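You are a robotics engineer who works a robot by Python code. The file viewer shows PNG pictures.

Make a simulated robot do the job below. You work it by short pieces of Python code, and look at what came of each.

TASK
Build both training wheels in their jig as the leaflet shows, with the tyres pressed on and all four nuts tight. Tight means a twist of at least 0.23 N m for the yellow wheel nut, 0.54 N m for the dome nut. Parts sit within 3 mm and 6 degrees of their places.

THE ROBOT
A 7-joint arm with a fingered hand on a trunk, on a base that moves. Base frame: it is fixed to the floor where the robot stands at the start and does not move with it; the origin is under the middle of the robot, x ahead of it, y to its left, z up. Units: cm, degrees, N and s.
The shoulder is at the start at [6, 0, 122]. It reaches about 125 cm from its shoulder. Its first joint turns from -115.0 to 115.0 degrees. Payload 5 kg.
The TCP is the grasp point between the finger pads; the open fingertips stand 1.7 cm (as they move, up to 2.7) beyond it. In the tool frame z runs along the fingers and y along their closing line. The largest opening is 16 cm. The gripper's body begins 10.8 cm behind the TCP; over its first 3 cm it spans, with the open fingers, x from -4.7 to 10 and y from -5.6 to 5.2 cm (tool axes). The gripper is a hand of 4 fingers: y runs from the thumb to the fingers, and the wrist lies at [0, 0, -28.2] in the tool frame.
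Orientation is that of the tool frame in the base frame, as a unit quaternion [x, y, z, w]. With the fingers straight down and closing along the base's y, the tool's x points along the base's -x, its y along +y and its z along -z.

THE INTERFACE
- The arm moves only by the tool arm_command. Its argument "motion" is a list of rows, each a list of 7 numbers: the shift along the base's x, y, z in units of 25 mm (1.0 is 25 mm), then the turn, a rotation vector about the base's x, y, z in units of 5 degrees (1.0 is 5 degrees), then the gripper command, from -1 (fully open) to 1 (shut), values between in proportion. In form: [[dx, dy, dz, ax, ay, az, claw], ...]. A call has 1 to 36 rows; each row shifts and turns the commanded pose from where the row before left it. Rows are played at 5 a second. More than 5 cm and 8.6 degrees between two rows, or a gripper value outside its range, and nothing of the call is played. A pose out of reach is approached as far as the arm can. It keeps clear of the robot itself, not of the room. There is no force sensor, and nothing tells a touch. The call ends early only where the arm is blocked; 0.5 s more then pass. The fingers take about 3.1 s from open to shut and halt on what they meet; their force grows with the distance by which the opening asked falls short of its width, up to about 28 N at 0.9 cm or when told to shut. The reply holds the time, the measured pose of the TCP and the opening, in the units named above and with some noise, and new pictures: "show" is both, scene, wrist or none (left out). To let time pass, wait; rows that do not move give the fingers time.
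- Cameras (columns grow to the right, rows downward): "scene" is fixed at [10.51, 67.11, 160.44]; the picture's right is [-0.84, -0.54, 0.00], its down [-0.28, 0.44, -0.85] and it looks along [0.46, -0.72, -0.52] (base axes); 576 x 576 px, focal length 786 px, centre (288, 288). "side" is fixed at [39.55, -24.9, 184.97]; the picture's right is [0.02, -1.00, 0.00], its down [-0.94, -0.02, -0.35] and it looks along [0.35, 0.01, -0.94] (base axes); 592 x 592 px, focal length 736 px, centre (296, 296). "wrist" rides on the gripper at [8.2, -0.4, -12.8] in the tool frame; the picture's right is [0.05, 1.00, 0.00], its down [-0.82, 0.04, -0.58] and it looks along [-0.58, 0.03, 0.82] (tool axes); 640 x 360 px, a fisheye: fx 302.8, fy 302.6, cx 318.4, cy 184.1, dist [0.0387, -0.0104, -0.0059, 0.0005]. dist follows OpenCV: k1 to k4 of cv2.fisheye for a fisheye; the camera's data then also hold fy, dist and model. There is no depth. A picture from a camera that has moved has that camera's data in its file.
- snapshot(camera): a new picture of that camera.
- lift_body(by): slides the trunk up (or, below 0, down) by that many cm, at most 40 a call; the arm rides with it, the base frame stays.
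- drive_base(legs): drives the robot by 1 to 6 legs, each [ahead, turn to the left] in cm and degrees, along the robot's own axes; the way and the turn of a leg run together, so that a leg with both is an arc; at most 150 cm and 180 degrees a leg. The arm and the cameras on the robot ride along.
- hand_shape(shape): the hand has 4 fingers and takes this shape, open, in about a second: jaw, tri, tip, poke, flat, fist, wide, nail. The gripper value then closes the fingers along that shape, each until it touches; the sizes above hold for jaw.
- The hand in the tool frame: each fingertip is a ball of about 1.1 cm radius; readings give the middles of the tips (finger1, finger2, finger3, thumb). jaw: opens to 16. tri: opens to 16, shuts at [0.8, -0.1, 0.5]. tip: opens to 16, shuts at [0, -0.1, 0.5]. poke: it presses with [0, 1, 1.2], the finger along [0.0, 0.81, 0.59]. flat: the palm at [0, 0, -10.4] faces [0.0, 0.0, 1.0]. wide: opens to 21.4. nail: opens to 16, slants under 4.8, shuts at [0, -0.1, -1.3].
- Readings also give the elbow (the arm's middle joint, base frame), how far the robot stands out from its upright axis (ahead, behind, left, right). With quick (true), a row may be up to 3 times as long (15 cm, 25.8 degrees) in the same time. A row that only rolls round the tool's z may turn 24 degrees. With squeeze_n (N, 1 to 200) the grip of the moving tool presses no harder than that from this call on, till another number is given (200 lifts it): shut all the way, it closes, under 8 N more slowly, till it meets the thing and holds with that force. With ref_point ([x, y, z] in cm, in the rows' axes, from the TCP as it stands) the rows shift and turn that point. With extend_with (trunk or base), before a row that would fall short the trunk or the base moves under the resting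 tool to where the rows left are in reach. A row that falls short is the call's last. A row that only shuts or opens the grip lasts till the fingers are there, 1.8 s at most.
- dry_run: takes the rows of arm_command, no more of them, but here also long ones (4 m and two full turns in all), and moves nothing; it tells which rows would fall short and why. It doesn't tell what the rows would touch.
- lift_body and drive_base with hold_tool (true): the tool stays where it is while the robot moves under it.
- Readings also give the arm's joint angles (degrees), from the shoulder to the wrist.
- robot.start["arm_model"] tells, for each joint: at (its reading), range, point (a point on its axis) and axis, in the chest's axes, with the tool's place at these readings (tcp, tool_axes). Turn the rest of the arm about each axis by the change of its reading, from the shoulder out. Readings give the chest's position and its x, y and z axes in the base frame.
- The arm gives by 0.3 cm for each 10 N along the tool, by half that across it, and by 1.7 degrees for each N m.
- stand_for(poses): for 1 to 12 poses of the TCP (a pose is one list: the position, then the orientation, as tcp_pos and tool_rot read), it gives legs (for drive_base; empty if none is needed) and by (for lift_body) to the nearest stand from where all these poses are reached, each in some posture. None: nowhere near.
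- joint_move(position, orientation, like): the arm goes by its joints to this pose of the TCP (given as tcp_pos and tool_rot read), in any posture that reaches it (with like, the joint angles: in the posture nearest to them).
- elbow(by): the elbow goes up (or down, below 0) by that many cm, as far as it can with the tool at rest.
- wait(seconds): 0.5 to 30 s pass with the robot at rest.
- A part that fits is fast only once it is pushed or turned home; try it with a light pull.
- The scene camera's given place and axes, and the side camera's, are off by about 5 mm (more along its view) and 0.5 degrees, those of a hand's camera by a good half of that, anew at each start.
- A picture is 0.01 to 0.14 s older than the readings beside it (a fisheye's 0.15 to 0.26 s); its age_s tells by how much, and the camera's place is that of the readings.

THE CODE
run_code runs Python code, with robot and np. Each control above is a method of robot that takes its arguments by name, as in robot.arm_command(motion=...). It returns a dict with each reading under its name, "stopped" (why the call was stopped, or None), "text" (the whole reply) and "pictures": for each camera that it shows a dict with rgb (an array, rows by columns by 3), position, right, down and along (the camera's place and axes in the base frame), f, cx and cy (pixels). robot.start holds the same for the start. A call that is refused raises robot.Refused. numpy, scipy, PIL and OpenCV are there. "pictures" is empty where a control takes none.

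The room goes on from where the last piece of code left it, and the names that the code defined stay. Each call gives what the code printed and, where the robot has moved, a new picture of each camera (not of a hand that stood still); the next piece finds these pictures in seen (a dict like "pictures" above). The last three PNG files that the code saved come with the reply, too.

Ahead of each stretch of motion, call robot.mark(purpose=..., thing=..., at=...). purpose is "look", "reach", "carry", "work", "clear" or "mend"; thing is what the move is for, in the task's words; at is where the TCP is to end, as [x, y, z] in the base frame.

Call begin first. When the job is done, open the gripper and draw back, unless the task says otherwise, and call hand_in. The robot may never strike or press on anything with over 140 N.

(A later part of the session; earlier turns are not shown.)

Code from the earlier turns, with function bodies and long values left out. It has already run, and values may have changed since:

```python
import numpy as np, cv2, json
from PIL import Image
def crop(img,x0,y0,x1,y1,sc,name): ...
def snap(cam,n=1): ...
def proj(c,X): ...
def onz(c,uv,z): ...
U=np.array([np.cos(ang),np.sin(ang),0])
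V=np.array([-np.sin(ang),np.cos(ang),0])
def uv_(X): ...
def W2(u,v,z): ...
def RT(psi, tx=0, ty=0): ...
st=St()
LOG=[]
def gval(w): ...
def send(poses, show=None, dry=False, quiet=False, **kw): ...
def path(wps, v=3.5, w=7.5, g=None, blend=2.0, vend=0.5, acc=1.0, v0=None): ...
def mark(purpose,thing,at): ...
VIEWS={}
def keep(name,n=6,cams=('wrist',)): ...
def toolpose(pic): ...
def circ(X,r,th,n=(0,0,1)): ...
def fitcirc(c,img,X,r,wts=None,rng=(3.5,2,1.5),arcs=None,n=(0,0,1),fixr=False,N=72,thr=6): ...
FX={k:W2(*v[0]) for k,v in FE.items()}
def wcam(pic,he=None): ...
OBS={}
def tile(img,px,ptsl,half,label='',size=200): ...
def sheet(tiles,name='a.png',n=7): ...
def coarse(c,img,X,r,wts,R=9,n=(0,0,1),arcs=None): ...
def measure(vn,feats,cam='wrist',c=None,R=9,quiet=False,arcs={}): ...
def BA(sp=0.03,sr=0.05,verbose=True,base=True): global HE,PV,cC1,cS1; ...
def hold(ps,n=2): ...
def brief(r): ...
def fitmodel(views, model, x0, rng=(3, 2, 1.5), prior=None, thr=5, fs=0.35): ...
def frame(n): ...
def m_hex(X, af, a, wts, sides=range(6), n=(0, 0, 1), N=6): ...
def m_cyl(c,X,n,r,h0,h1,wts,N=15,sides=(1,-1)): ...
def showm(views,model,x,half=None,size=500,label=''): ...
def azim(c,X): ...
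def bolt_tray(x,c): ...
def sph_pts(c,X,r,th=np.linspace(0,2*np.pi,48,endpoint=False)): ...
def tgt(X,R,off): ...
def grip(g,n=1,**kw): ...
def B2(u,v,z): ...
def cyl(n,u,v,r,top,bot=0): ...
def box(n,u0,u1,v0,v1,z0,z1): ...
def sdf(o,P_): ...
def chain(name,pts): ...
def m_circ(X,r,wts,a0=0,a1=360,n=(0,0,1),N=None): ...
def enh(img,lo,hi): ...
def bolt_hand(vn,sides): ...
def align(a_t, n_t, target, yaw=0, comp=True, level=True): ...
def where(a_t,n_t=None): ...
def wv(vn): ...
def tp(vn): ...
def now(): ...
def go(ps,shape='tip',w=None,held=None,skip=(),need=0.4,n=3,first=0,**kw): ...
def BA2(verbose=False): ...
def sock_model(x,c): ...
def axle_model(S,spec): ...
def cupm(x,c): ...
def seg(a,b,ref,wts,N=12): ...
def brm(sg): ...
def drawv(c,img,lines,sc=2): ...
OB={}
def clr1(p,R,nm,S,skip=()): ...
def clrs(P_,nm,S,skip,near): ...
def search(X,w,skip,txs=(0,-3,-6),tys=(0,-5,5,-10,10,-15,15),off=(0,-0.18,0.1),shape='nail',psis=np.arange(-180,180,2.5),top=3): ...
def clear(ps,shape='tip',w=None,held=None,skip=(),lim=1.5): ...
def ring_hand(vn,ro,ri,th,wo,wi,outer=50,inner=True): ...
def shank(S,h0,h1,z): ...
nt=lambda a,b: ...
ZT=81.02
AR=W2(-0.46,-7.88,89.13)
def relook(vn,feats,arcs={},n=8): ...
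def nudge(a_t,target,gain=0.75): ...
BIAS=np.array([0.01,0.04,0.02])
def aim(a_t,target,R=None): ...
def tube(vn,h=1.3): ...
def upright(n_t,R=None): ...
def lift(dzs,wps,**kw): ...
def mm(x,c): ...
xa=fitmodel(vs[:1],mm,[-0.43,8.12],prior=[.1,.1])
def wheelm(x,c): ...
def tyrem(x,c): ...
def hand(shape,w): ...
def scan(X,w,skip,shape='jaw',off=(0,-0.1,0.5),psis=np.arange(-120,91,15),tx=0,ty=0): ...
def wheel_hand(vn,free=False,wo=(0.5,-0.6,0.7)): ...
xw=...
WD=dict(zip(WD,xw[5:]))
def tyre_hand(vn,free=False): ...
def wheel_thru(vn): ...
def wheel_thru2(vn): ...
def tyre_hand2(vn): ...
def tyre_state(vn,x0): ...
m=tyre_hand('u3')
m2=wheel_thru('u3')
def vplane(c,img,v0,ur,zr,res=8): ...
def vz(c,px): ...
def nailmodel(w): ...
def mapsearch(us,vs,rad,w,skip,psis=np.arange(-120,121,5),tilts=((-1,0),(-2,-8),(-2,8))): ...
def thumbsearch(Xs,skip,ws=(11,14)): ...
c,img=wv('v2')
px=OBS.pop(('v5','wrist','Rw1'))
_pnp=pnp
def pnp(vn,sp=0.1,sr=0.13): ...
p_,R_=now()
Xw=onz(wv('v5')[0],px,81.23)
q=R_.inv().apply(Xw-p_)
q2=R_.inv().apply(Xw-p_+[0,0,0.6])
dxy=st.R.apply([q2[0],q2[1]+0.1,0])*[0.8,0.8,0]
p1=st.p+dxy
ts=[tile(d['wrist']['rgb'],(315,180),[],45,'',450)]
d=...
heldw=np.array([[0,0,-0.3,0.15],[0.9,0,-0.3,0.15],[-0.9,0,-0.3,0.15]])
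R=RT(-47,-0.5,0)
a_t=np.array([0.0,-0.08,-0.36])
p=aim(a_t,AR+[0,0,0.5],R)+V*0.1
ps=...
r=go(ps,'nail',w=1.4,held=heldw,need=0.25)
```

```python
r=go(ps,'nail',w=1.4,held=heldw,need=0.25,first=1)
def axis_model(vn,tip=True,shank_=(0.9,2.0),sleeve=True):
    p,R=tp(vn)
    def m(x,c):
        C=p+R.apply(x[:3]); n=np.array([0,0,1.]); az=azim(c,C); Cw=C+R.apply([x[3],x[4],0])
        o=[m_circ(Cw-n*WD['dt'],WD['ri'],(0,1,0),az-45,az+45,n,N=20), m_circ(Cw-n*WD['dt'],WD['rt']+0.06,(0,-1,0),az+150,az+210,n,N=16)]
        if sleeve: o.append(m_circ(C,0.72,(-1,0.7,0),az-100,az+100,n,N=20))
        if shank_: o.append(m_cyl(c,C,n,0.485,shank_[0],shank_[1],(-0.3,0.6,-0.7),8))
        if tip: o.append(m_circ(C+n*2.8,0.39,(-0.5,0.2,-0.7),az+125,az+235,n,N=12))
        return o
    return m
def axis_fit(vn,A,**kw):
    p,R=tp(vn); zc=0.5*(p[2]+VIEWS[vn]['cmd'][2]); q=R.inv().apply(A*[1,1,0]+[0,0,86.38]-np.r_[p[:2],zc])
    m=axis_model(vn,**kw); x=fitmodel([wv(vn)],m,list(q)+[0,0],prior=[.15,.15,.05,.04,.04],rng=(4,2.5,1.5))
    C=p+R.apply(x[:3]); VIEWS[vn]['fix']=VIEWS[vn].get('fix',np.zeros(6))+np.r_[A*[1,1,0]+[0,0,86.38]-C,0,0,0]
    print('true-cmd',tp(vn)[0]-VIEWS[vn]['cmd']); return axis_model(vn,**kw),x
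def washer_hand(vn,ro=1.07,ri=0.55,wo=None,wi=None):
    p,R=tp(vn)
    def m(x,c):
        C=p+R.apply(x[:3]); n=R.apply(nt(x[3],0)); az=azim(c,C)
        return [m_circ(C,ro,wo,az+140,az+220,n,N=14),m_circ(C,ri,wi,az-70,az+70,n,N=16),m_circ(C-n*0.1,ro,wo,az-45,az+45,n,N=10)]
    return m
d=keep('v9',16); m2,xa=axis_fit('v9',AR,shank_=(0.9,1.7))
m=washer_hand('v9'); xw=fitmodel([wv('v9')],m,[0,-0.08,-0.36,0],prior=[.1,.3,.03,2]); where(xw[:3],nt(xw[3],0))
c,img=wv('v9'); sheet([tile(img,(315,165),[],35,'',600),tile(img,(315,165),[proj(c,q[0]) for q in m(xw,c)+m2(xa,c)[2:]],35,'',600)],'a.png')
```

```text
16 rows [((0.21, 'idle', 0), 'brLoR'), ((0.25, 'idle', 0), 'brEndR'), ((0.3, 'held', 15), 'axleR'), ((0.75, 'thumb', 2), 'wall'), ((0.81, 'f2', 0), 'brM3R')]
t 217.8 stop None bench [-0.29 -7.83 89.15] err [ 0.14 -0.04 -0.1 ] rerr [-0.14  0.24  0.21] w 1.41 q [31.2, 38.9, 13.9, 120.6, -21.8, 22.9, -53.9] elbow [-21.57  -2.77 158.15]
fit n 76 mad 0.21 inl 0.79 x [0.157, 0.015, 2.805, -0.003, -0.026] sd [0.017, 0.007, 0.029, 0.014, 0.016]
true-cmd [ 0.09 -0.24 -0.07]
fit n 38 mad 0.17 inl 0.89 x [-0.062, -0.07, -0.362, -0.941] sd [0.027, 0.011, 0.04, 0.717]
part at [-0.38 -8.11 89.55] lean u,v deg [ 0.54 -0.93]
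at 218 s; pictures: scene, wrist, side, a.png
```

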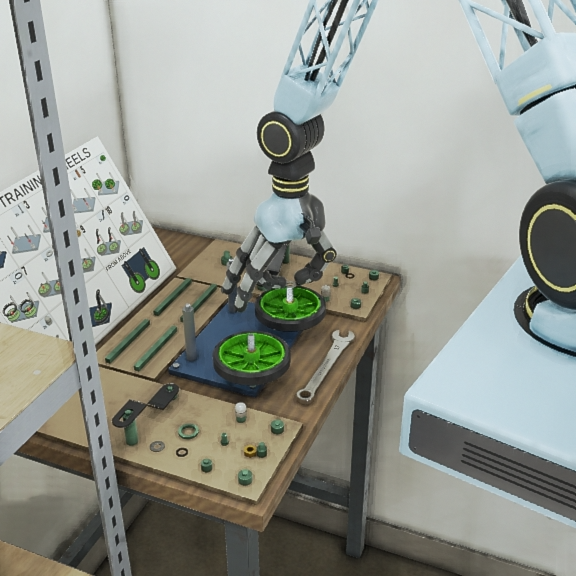

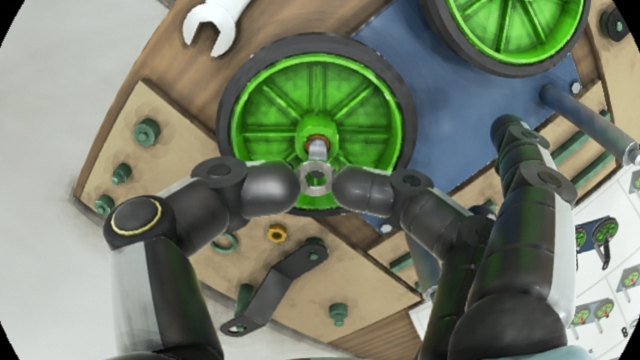

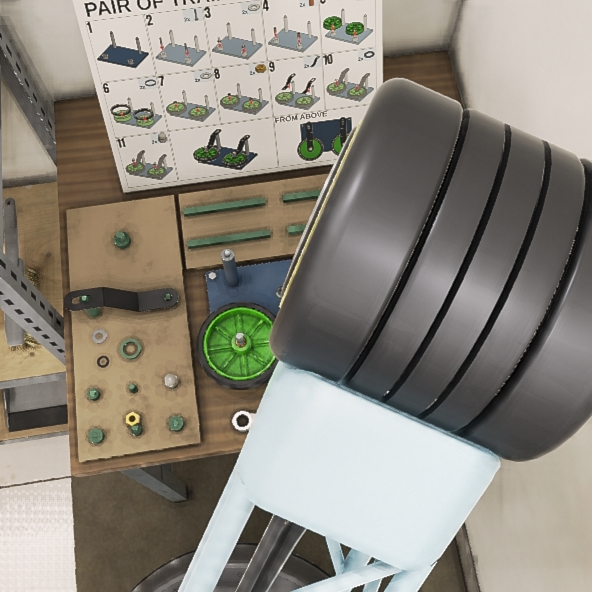

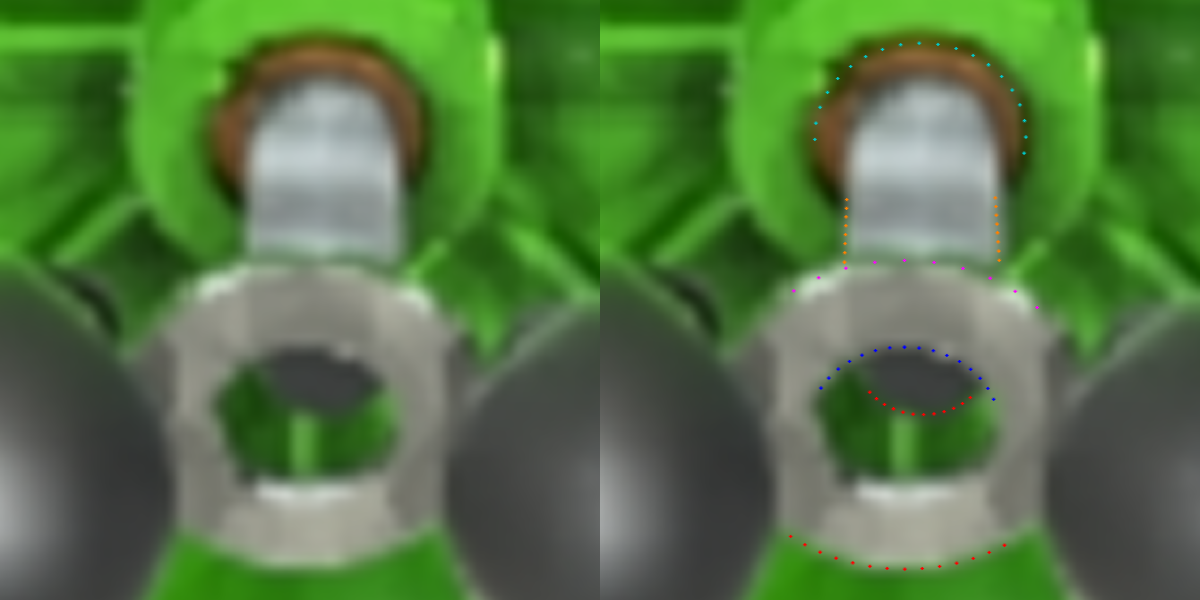

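```python
import inspect
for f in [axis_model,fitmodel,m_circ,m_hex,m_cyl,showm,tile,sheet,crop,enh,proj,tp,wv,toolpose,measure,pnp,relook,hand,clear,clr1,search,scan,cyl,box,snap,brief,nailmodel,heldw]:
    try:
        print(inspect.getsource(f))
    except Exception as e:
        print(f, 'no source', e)
print(BIAS)
for l in LOG[-6:]: print(l['t'],uv_(l['cmd']),l['tcp'],l['w'])
```

```text
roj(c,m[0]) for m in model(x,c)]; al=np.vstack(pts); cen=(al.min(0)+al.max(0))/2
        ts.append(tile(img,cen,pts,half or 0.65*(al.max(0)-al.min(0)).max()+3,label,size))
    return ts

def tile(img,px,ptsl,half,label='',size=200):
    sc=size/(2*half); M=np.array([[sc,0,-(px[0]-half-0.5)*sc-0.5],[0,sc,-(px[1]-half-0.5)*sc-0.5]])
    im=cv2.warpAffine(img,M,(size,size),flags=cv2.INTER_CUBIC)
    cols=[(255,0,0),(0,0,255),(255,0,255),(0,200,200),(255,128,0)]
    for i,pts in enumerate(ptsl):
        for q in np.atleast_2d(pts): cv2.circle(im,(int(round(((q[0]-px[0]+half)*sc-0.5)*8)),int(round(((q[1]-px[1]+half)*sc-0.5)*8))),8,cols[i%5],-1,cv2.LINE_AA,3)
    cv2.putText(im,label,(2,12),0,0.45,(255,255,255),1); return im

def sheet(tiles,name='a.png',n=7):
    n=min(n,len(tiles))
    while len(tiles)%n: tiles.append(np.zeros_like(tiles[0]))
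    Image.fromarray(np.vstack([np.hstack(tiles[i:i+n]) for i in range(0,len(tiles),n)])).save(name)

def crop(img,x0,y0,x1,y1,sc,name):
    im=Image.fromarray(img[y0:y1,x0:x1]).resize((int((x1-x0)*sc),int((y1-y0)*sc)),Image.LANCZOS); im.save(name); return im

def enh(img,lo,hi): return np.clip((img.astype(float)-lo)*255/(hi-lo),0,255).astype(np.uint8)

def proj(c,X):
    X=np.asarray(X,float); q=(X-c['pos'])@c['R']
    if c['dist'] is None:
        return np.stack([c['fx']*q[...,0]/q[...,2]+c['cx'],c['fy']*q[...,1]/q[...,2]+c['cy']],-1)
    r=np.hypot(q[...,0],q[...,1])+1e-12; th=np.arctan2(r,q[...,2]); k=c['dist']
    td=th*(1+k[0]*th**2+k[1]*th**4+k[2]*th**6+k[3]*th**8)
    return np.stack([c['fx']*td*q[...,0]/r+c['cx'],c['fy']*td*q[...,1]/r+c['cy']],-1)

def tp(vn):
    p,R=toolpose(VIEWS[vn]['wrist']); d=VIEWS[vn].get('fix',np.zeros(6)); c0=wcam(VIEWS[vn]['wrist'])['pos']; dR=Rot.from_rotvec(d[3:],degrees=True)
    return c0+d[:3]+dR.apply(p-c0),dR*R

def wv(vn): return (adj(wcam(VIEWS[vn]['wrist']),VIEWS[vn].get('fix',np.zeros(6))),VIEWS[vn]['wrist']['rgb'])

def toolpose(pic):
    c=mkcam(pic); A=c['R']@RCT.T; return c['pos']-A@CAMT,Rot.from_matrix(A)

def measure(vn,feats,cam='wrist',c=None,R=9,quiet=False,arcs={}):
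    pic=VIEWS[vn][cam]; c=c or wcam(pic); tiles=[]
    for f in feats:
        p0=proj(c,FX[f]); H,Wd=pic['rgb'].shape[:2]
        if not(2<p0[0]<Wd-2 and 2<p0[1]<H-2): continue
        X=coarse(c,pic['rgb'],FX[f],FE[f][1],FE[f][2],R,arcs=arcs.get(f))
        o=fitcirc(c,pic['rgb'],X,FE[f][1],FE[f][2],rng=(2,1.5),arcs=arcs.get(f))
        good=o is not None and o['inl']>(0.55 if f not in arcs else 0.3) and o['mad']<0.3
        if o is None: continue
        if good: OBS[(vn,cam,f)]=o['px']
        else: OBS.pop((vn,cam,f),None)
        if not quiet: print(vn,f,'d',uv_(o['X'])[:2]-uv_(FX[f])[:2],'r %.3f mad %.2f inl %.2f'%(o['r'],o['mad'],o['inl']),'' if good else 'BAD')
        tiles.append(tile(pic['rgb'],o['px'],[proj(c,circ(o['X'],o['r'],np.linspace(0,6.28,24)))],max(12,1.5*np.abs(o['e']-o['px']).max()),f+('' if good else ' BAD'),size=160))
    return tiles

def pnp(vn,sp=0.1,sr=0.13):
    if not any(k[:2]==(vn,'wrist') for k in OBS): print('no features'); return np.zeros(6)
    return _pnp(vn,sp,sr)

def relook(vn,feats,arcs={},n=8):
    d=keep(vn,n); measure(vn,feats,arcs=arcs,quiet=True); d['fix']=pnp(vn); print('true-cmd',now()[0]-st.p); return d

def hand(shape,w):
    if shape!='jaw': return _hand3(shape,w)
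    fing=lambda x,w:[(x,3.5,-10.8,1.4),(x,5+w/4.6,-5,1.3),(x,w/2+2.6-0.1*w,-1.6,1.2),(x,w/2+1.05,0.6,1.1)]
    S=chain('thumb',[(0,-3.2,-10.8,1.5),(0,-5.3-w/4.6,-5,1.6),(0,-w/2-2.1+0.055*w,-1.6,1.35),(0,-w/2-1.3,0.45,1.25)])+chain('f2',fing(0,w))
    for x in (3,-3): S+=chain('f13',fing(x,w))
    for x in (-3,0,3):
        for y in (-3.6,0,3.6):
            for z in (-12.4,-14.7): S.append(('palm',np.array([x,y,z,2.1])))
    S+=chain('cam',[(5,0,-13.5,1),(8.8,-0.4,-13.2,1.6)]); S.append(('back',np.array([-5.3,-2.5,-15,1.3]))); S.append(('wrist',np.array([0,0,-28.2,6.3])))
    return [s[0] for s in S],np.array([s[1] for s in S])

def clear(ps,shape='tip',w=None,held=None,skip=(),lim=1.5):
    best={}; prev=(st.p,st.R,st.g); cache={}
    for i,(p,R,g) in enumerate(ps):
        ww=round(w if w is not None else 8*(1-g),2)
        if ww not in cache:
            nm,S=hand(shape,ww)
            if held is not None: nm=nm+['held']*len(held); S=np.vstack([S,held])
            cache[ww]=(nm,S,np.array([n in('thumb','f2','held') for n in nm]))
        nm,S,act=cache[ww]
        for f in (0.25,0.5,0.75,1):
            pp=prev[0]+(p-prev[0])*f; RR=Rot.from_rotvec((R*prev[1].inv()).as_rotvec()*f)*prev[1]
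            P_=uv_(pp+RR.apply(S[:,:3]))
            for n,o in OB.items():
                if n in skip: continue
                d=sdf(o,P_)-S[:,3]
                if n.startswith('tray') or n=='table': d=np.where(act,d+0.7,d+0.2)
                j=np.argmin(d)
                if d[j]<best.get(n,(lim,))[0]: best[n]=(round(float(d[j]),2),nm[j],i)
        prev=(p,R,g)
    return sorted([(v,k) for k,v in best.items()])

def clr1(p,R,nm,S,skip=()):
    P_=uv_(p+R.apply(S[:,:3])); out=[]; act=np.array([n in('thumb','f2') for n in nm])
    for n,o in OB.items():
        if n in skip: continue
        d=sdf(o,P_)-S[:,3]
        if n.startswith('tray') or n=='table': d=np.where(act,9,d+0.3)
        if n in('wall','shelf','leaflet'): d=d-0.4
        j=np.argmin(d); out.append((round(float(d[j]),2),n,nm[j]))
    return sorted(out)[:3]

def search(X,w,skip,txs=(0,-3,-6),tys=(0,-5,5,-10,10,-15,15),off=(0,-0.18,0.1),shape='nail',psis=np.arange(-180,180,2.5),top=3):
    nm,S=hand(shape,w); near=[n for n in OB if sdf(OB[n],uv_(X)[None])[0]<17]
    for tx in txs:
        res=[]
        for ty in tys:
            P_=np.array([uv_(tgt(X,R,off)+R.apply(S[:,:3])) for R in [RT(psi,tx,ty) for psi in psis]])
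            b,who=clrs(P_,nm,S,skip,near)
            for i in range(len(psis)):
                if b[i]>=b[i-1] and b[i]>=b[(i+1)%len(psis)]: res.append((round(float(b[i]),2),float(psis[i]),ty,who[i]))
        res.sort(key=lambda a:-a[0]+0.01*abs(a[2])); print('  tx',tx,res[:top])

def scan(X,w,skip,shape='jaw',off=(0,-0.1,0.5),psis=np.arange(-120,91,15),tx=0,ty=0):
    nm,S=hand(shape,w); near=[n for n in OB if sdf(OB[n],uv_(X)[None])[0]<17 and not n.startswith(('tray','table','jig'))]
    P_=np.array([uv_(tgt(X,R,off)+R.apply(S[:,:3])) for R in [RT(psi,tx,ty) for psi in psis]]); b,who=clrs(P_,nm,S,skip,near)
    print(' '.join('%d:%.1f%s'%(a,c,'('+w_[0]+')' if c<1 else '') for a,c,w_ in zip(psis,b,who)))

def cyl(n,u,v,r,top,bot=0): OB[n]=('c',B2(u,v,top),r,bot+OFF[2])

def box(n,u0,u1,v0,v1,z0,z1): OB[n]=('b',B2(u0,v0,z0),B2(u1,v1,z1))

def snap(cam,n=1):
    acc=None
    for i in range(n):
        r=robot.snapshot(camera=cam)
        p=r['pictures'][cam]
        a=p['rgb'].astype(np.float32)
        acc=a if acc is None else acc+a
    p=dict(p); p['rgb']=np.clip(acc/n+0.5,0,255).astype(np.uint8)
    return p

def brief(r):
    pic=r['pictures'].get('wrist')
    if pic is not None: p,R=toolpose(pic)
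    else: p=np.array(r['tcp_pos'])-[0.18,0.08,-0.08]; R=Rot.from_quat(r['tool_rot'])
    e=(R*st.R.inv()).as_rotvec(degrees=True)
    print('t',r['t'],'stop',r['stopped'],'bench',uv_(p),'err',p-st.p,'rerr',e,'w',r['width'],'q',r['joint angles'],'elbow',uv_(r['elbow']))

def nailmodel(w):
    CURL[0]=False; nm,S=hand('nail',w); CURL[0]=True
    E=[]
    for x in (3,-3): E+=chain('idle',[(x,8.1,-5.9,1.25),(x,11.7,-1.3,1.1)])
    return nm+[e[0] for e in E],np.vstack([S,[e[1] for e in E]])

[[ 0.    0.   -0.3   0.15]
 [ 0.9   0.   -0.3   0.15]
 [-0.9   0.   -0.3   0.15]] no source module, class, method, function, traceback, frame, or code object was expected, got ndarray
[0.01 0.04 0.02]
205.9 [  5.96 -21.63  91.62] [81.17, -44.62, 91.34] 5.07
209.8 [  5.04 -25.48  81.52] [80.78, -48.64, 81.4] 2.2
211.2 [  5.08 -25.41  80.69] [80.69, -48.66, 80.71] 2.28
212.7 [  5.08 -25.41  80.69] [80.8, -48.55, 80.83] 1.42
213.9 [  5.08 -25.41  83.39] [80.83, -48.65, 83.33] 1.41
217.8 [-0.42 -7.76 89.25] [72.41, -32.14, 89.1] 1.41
at 218 s; pictures: none, as the robot has not moved
```

```python
im=VIEWS['v9']['wrist']['rgb']; c=wv('v9')[0]; px=proj(c,AR); print(px)
sheet([tile(im,px+[0,5],[],50,'v9',size=700)],'a.png',1)
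Image.fromarray(im).resize((1280,720),Image.LANCZOS).save('b.png')
```

```text
[317.68 171.46]
at 218 s; pictures: a.png, b.png
```

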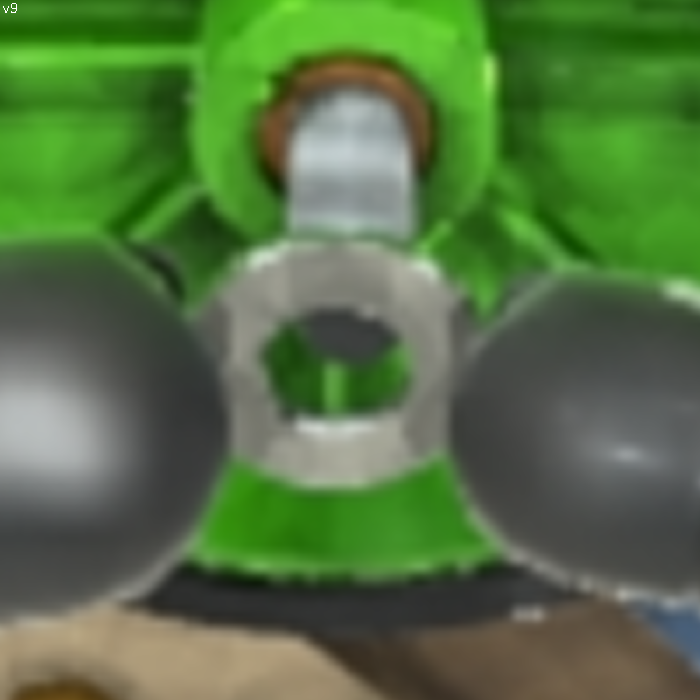

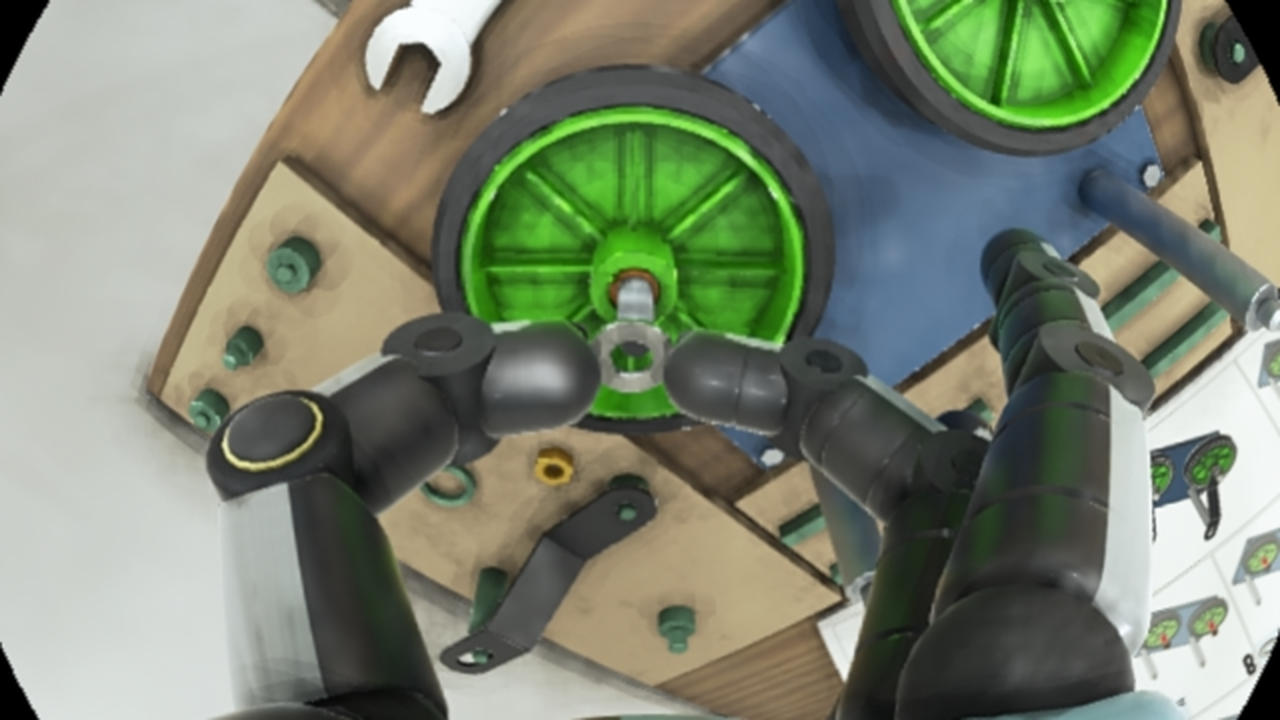

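```python
s=where(xw[:3]); print(s, uv_(AR))
d=-0.06*U+0.19*V+np.array([0,0,-0.15])
mark('carry','washer',st.p+d+[0,0,-2.6])
r=send(hold([(st.p+d,st.R,st.g)],2),show='wrist')
keep('v10',8)
m,x=axis_fit('v10',AR,tip=False,shank_=(0.6,1.6))
print(where(xw[:3]))
im=VIEWS['v10']['wrist']['rgb']; c=wv('v10')[0]; px=proj(c,AR)
sheet([tile(im,px+[0,2],[],25,'v10',size=600),tile(im,px+[0,2],[proj(c,circ(AR,0.39,np.linspace(0,6.28,24)))],25,'v10',size=600)],'a.png',2)
```

```text
[-0.38 -8.11 89.55] [-0.46 -7.88 89.13]
t 218.5 stop None bench [-0.59 -7.7  89.07] err [-0.09 -0.15 -0.03] rerr [-0.11  0.26  0.2 ] w 1.41 q [30.9, 39.0, 13.7, 120.8, -21.9, 22.6, -53.7] elbow [-21.46  -2.8  158.19]
fit n 65 mad 0.11 inl 0.88 x [-0.041, -0.066, 2.692, -0.011, -0.029] sd [0.015, 0.008, 0.021, 0.013, 0.015]
true-cmd [ 0.07 -0.24 -0.03]
[-0.45 -7.91 89.43]
at 219 s; pictures: scene, wrist, side, a.png
```

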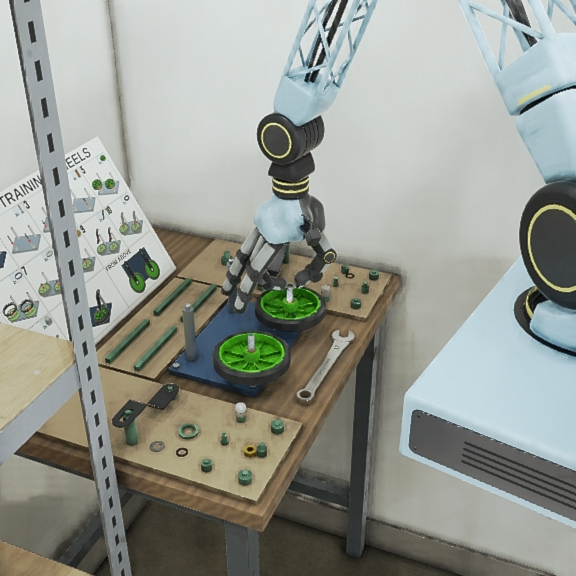

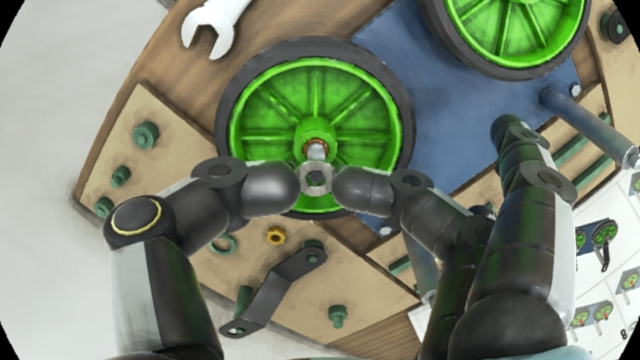

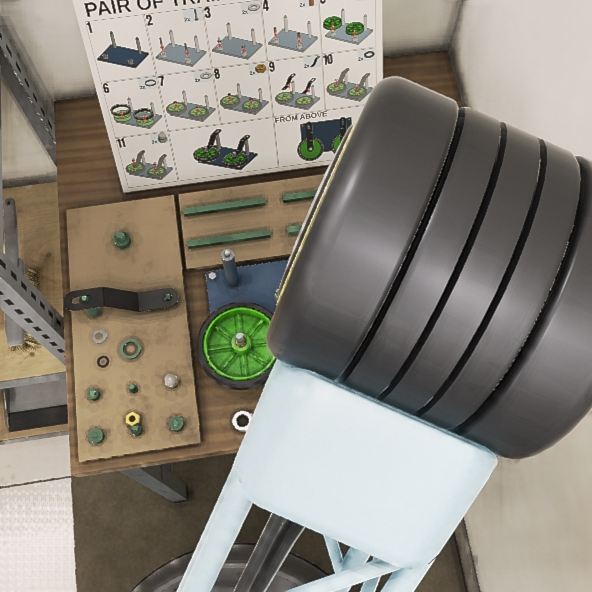

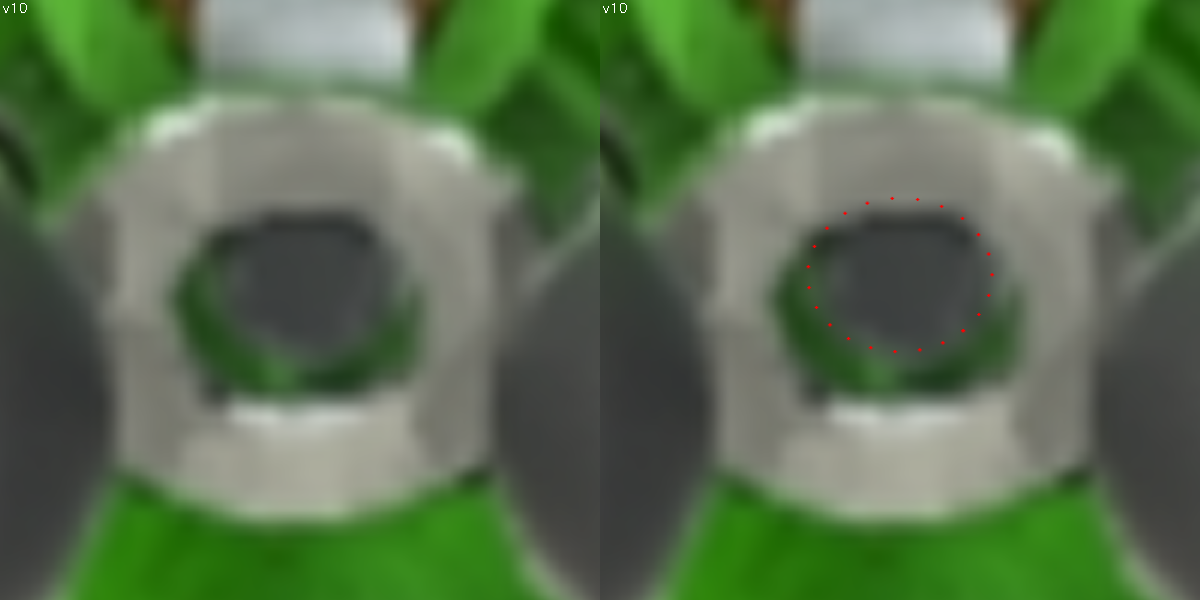

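```python
p0=st.p+0.02*V+0.01*U
r=send(hold([(p0+[0,0,-dz],st.R,st.g) for dz in (0.15,0.35,0.65,1.0)],2),show='wrist')
keep('v11',8)
m,x=axis_fit('v11',AR,tip=False,shank_=None,sleeve=False)
print(where(xw[:3]))
im=VIEWS['v11']['wrist']['rgb']; c=wv('v11')[0]; px=proj(c,AR)
sheet([tile(im,px+[0,-5],[],35,'v11',size=600)],'a.png',2)
```

```text
t 219.8 stop None bench [-0.32 -7.59 88.11] err [ 0.16 -0.02  0.01] rerr [0.03 0.13 0.2 ] w 1.39 q [30.4, 39.9, 13.1, 120.7, -22.2, 21.6, -53.3] elbow [-20.61  -2.77 157.8 ]
fit n 35 mad 0.15 inl 1.00 x [-0.011, -0.15, 1.591, 0.006, 0.006] sd [0.054, 0.056, 0.022, 0.054, 0.055]
true-cmd [ 0.14 -0.21 -0.13]
[-0.38 -7.88 88.33]
at 220 s; pictures: scene, wrist, side, a.png
```

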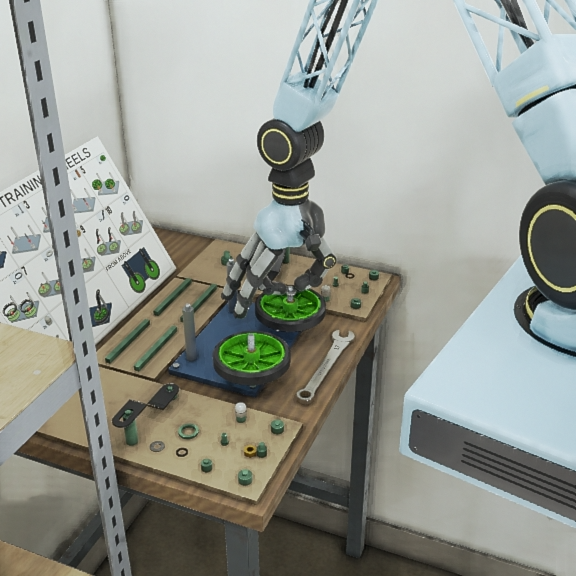

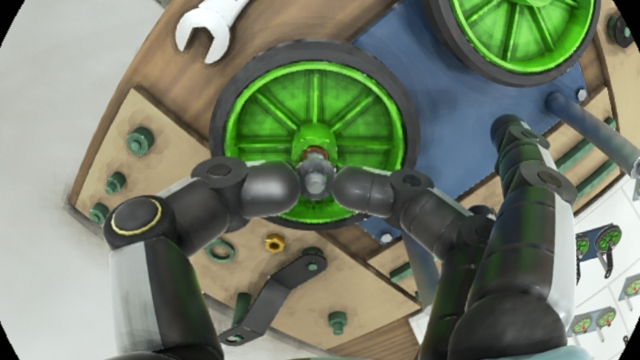

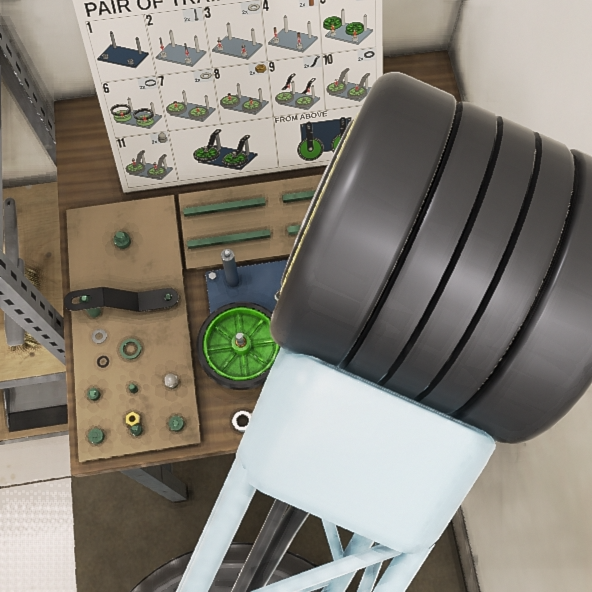

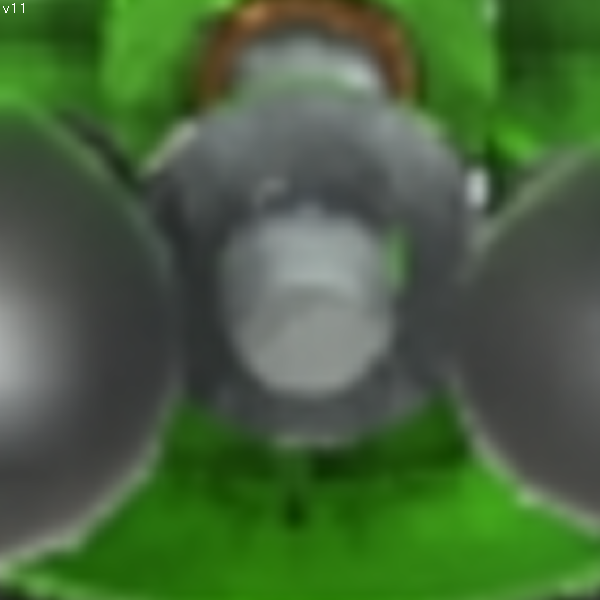

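```python
p0=st.p-0.04*U
r=send([(p0+[0,0,-dz],st.R,st.g) for dz in (0.4,0.9,1.35)],quiet=True)
mark('clear','washer',st.p)
r=grip(gval(2.8),2)
keep('v12',8)
im=VIEWS['v12']['wrist']['rgb']; c=wv('v12')[0]; px=proj(c,AR)
sheet([tile(im,px+[0,-15],[],40,'v12',size=600)],'a.png',2)
```

```text
t 222.5 stop None bench [-0.41 -7.62 86.59] err [ 0.1  -0.05 -0.17] rerr [0.02 0.14 0.2 ] w 2.75 q [29.7, 41.5, 12.3, 120.4, -22.7, 20.3, -52.8] elbow [-20.14  -3.25 156.54]
at 223 s; pictures: scene, wrist, side, a.png
```

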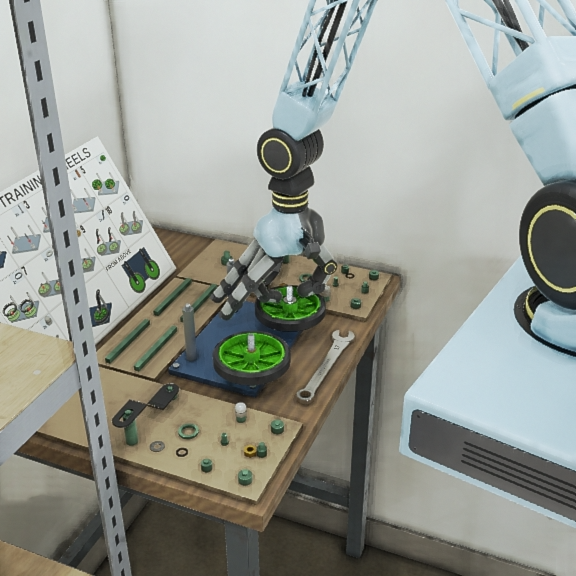

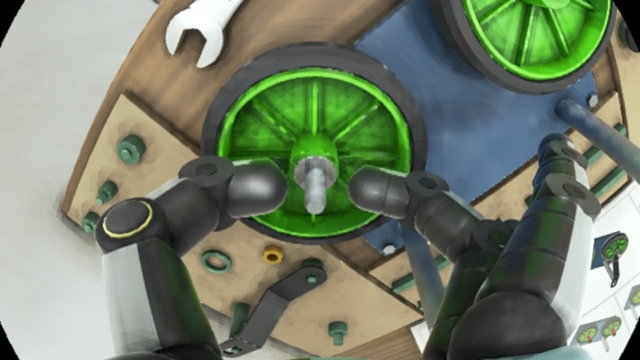

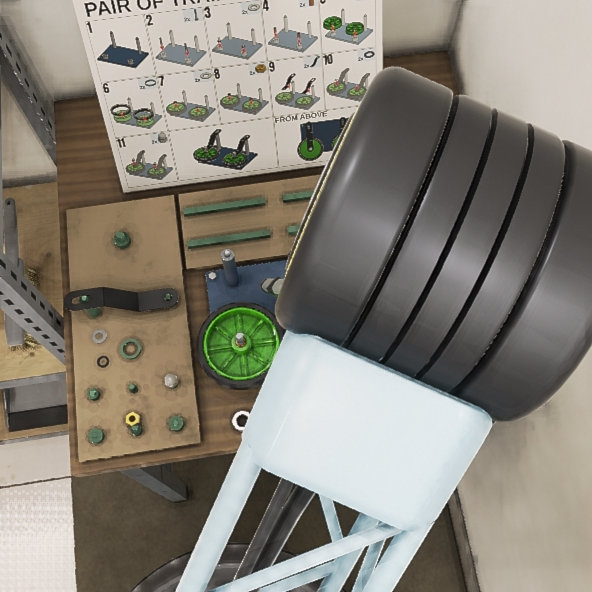

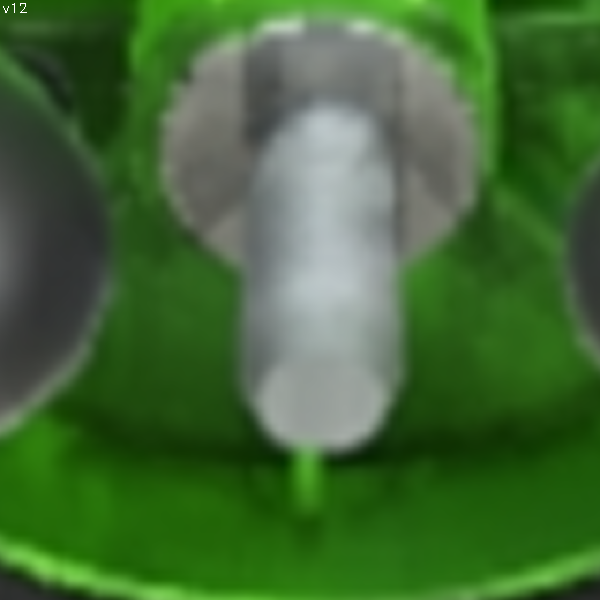

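```python
print(list(OB))
X=FX['Lw1'].copy(); X[2]=ZT; print(uv_(X))
search(X,2.2,('Lw1',),txs=(0,-3,3),tys=(0,-5,5,-10,10,-15,15),off=(0,-0.12,-0.38),top=5)
search(X,1.4,('Lw1',),txs=(0,-3,3),tys=(0,-5,5,-10,10,-15,15),off=(0,-0.12,-0.38),top=5)
```

```text
['postL', 'pinL', 'sockL', 'axleL', 'cupL', 'domeL', 'pegAL', 'pegBL', 'pegCL', 'pegDL', 'brLoL', 'brEndL', 'brM0L', 'brM1L', 'brM2L', 'brM3L', 'brM4L', 'brM5L', 'brM6L', 'brM7L', 'brHiL', 'brHiEndL', 'brPostL', 'trayL', 'scNL', 'scFL', 'postR', 'pinR', 'sockR', 'axleR', 'cupR', 'domeR', 'pegAR', 'pegBR', 'pegCR', 'pegDR', 'brLoR', 'brEndR', 'brM0R', 'brM1R', 'brM2R', 'brM3R', 'brM4R', 'brM5R', 'brM6R', 'brM7R', 'brHiR', 'brHiEndR', 'brPostR', 'trayR', 'scNR', 'scFR', 'Lw1', 'Lblk', 'Rblk', 'Lnut', 'Rnut', 'table', 'jig', 'wall', 'shelf', 'wrench', 'leaflet', 'asmL', 'asmR', 'wpegL', 'wpegR', 'spegL', 'hubL', 'spegR', 'hubR']
[ 5.28 28.71 81.02]
  tx 0 [(0.56, 12.5, -15, ('brM2L', 'thumb')), (0.37, 12.5, -10, ('brM2L', 'thumb')), (-0.02, 175.0, 5, ('brLoL', 'idle')), (-0.11, 15.0, -5, ('brM2L', 'thumb')), (-0.08, 170.0, 10, ('trayL', 'idle'))]
  tx -3 [(0.5, 10.0, -15, ('cupL', 'thumb')), (0.29, 12.5, -10, ('brM1L', 'thumb')), (0.29, 177.5, 10, ('brLoL', 'idle')), (0.27, -160.0, 15, ('brM2L', 'f2')), (0.14, 175.0, 5, ('shelf', 'palm'))]
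  tx 3 [(0.62, 12.5, -15, ('brM2L', 'thumb')), (0.45, 12.5, -10, ('brM2L', 'thumb')), (-0.04, 15.0, -5, ('brM2L', 'thumb')), (-0.39, 140.0, 0, ('cupL', 'f2')), (-0.44, -162.5, 0, ('brM2L', 'f2'))]
  tx 0 [(0.44, 15.0, -15, ('brM2L', 'thumb')), (0.21, 15.0, -10, ('brM2L', 'thumb')), (-0.06, 15.0, -5, ('brM2L', 'thumb')), (-0.55, 17.5, 0, ('brM2L', 'thumb')), (-1.09, 20.0, 5, ('shelf', 'idle'))]
  tx -3 [(0.35, 15.0, -15, ('brM2L', 'thumb')), (0.12, 15.0, -10, ('brM2L', 'thumb')), (-0.15, 15.0, -5, ('brM2L', 'thumb')), (-0.64, 17.5, 0, ('brM2L', 'thumb')), (-0.76, -160.0, 0, ('trayL', 'idle'))]
  tx 3 [(0.31, 15.0, -10, ('brM2L', 'thumb')), (0.33, 17.5, -15, ('brM3L', 'thumb')), (-0.04, 15.0, -5, ('shelf', 'idle')), (-0.79, 20.0, 0, ('shelf', 'wrist')), (-1.36, 32.5, 0, ('brM4L', 'thumb'))]
at 223 s; pictures: none, as the robot has not moved
```

```python
R1=RT(12.5,0,-12); X=FX['Lw1'].copy(); X[2]=ZT
pg=aim([0,-0.12,-0.38],X,R1); up=R1.apply([0,0,-1.]); print(uv_(pg),up@U,up@V)
ph=pg+up*1.0
ps=lift([0.6,1.8,3.6],[(W2(-0.6,-7.3,93.5),RT(-42,0,0)),(W2(0.5,14,95),RT(5,0,-8)),(ph+up*9,R1),(ph,R1)],v=4.0,w=7.5,g=gval(2.8),blend=2.5,vend=0.4)
n=len(ps)
ps=[(p,R,gval(2.8) if i<4 else gval(2.2)) for i,(p,R,g) in enumerate(ps)]
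print(n,clear(ps,'nail',skip=('Lw1',)))
print(send(ps,dry=True))
```

```text
[ 5.32 28.8  80.63] -0.20298335357893257 -0.04500032609381404
19 [((0.66, 'thumb', 18), 'brM2L'), ((0.66, 'thumb', 18), 'brM3L'), ((0.71, 'thumb', 18), 'brM1L'), ((0.79, 'thumb', 18), 'brM4L'), ((0.89, 'thumb', 0), 'asmR'), ((0.95, 'thumb', 18), 'brM0L'), ((0.96, 'f2', 0), 'hubR'), ((0.97, 'thumb', 0), 'axleR'), ((1.0, 'thumb', 17), 'brM5L'), ((1.08, 'thumb', 18), 'cupL'), ((1.21, 'thumb', 16), 'brM6L'), ((1.25, 'idle', 18), 'shelf'), ((1.28, 'thumb', 18), 'brLoL'), ((1.3, 'f2', 18), 'trayL'), ((1.42, 'thumb', 16), 'brM7L')]
every row is in reach
fingertips at the last pose, as now bent (base frame): [[64.0, 15.2, 82.4], [70.6, 7.0, 82.6], [69.6, 17.1, 83.3], [72.5, 2.2, 82.9]]
at 223 s; pictures: scene, wrist, side
```

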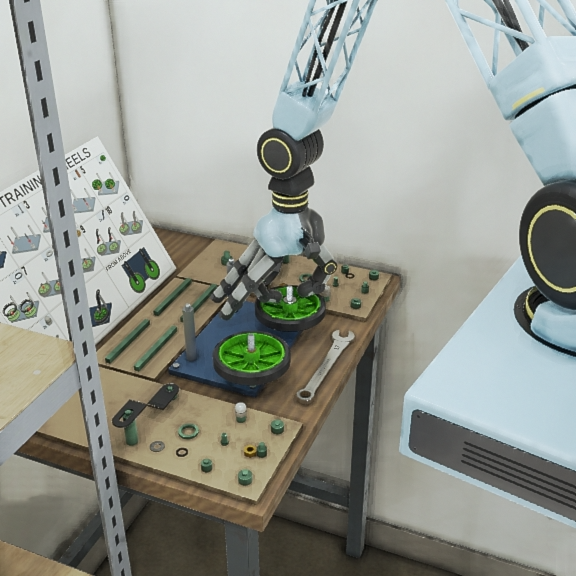

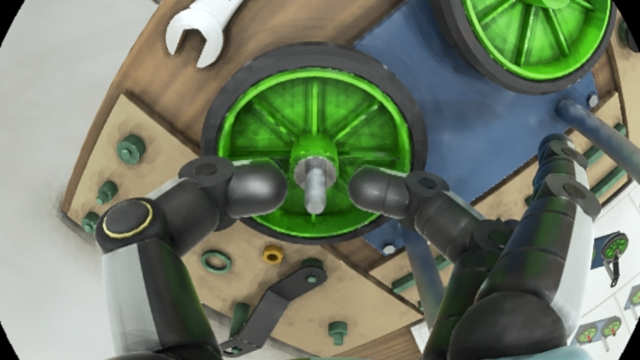

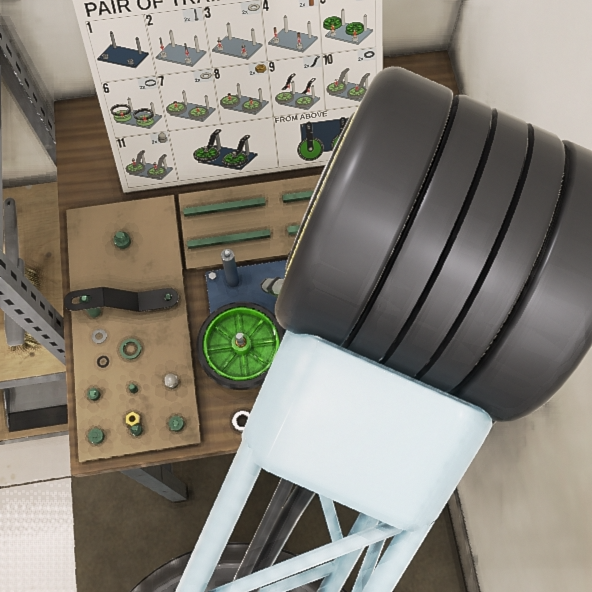

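```python
mark('reach','washer',pg)
r=go(ps,'nail',skip=('Lw1',))
d=keep('x1',8)
ts=measure('x1',['Lw1','Lblk','Lnut','ring','scFL'])
sheet(ts,'a.png')
Image.fromarray(d['wrist']['rgb']).resize((1280,720),Image.LANCZOS).save('b.png')
```

```text
19 rows [((0.66, 'thumb', 18), 'brM2L'), ((0.66, 'thumb', 18), 'brM3L'), ((0.71, 'thumb', 18), 'brM1L'), ((0.79, 'thumb', 18), 'brM4L'), ((0.89, 'thumb', 0), 'asmR')]
t 227.2 stop None bench [ 5.08 28.76 81.61] err [-0.04 -0.    0.01] rerr [-0.17  0.23 -0.06] w 2.19 q [-26.4, 45.2, -7.2, 128.0, -48.3, -7.2, -42.6] elbow [-10.8   29.66 154.29]
x1 Lw1 d [-0.37  0.03] r 1.046 mad 0.26 inl 0.26 BAD
x1 Lblk d [-0.28  0.06] r 0.917 mad 0.22 inl 0.93 
x1 scFL d [-0.3   0.14] r 0.531 mad 0.11 inl 1.00
at 227 s; pictures: scene, wrist, side, a.png, b.png
```

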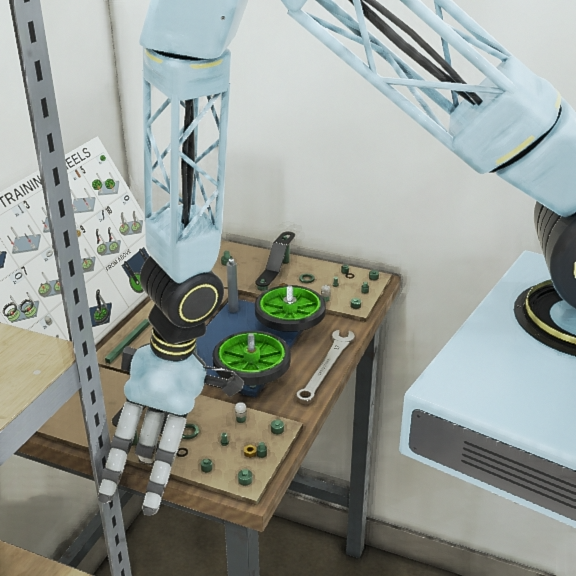

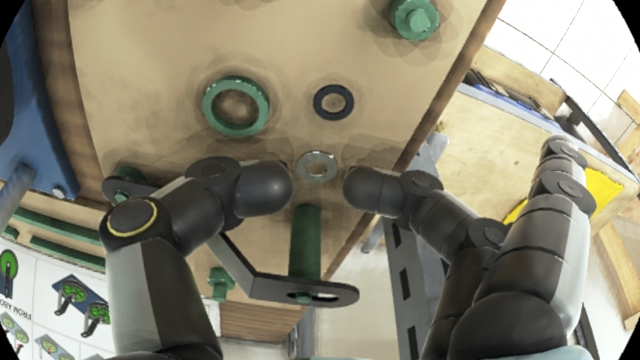

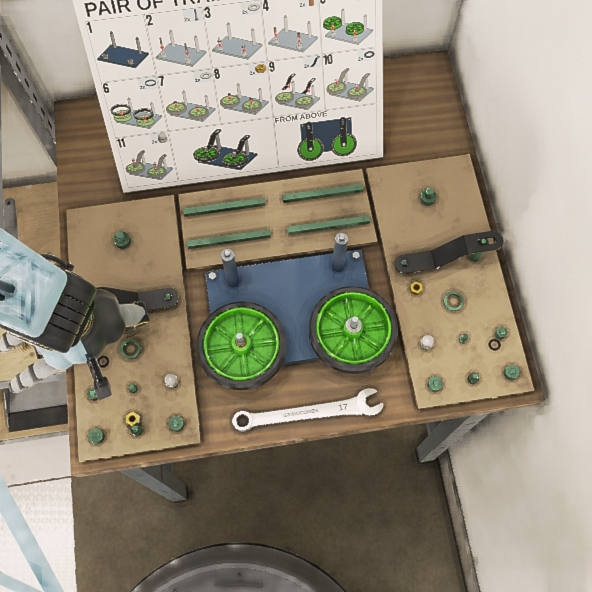

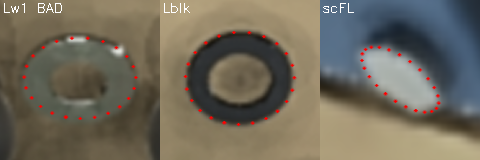

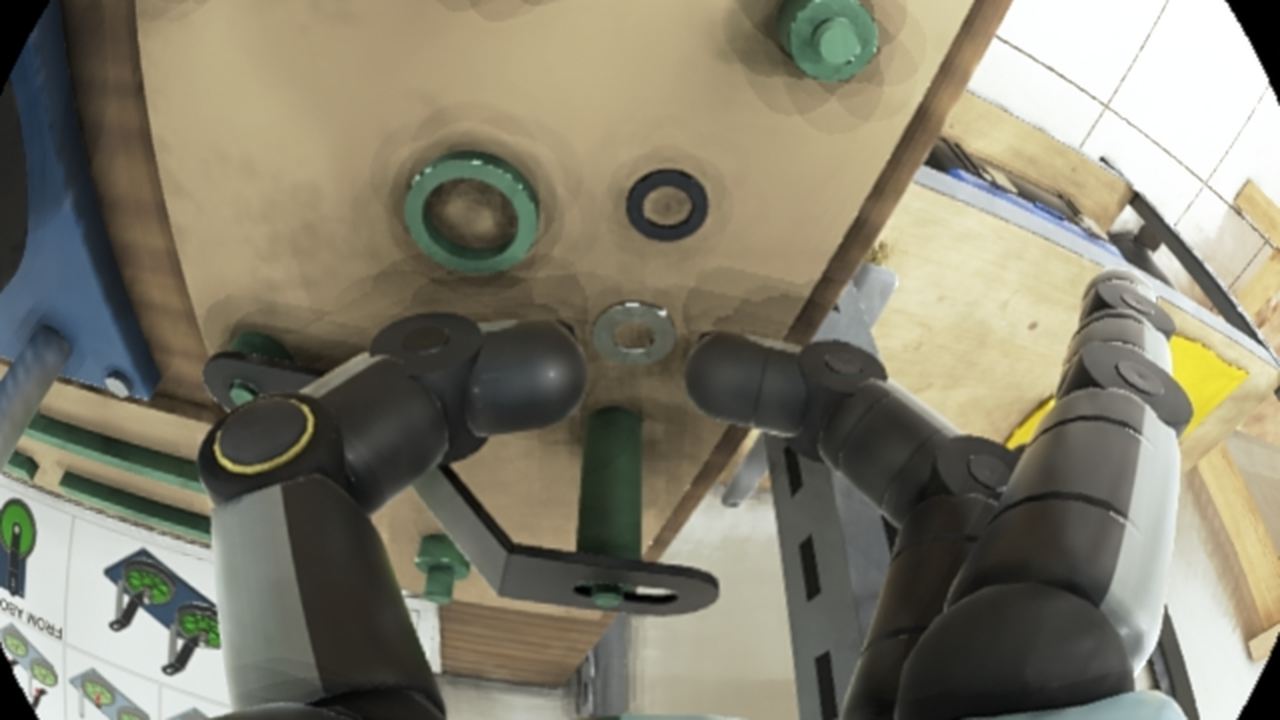

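```python
VIEWS['x1']['side']=snap('side',12); VIEWS['x1']['scene']=snap('scene',8)
c,im=wv('x1')
X0=FX['Lw1'].copy()
def mw(x,c):
    C=X0+[x[0],x[1],0]; az=azim(c,C)
    return [m_circ(C,1.08,(1,0,-1),az+110,az+250,N=16),m_circ(C-[0,0,0.1],1.08,(0.3,0.3,0.1),az-60,az+60,N=12),m_circ(C,0.55,(-1,0,1),az-70,az+70,N=12)]
x=fitmodel([(c,im)],mw,-0.33*U[:2],rng=(3,2,1.5),thr=3)
print(x@U[:2],x@V[:2])
ts=showm([(c,im)],mw,x)
print([k for k in FX]); 
ts+= [cv2.resize(t,(500,500)) for t in measure('x1',['cupL'] if 'cupL' in FX else [])]
print(pnp('x1'))
sheet(ts,'a.png')
```

```text
fit n 36 mad 0.26 inl 0.75 x [-0.289, -0.007] sd [0.01, 0.011]
-0.2858023992499656 0.04191640542847274
['sockR', 'sockL', 'Rw2', 'Rblk', 'Lblk', 'Rw1', 'Lw1', 'Lw2', 'Rnut', 'Lnut', 'scNR', 'scNL', 'scFR', 'scFL', 'Rsl', 'Lsl', 'Rhub', 'Lhub', 'ring']
x1 pnp [ 0.25 -0.02  0.04  0.02 -0.02 -0.05] rms px 0.03 sd [0.03 0.04 0.05 0.12 0.12 0.08]
[ 0.25 -0.02  0.04  0.02 -0.02 -0.05]
at 227 s; pictures: a.png
```

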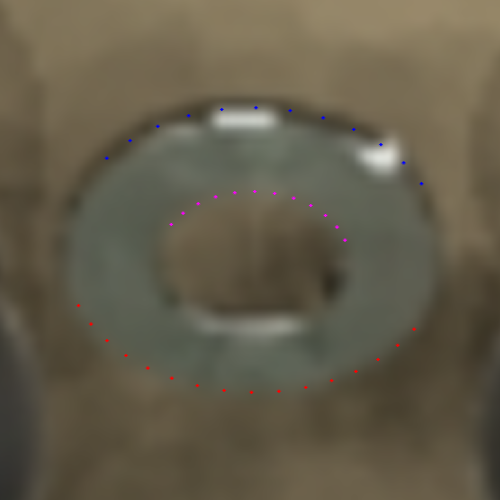

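```python
VIEWS['x1']['fix']=np.array([0.25,-0.02,0.04,0,0,0])
pg2=pg-0.22*U+0.02*V+[0,0,0.03]
ps=[(st.p+(pg2-st.p)*f,R1,st.g) for f in (0.55,0.88,1.0)]
r=go(ps,'nail',skip=('Lw1',),need=0.25,n=2)
d=keep('x2',8); c,im=wv('x2')
x=fitmodel([(c,im)],mw,-0.25*U[:2],rng=(3,2,1.5),thr=3)
p,R=tp('x2'); print('washer top in tool',R.inv().apply(X0+[x[0],x[1],0]-p))
sheet(showm([(c,im)],mw,x,half=45,size=700),'a.png')
```

```text
3 rows [((0.35, 'f2', 2), 'trayL'), ((0.54, 'thumb', 2), 'cupL'), ((0.66, 'thumb', 0), 'brM2L'), ((0.66, 'thumb', 0), 'brM3L'), ((0.69, 'thumb', 1), 'brM1L')]
t 228.4 stop None bench [ 5.02 28.77 80.86] err [-0.07 -0.07  0.2 ] rerr [-0.18  0.19 -0.15] w 2.25 q [-27.5, 46.3, -8.2, 127.8, -47.6, -8.1, -42.7] elbow [-10.34  30.51 153.57]
fit n 38 mad 0.34 inl 0.68 x [-0.27, -0.115] sd [0.01, 0.015]
washer top in tool [-0.03 -0.12 -0.37]
at 228 s; pictures: scene, wrist, side, a.png
```

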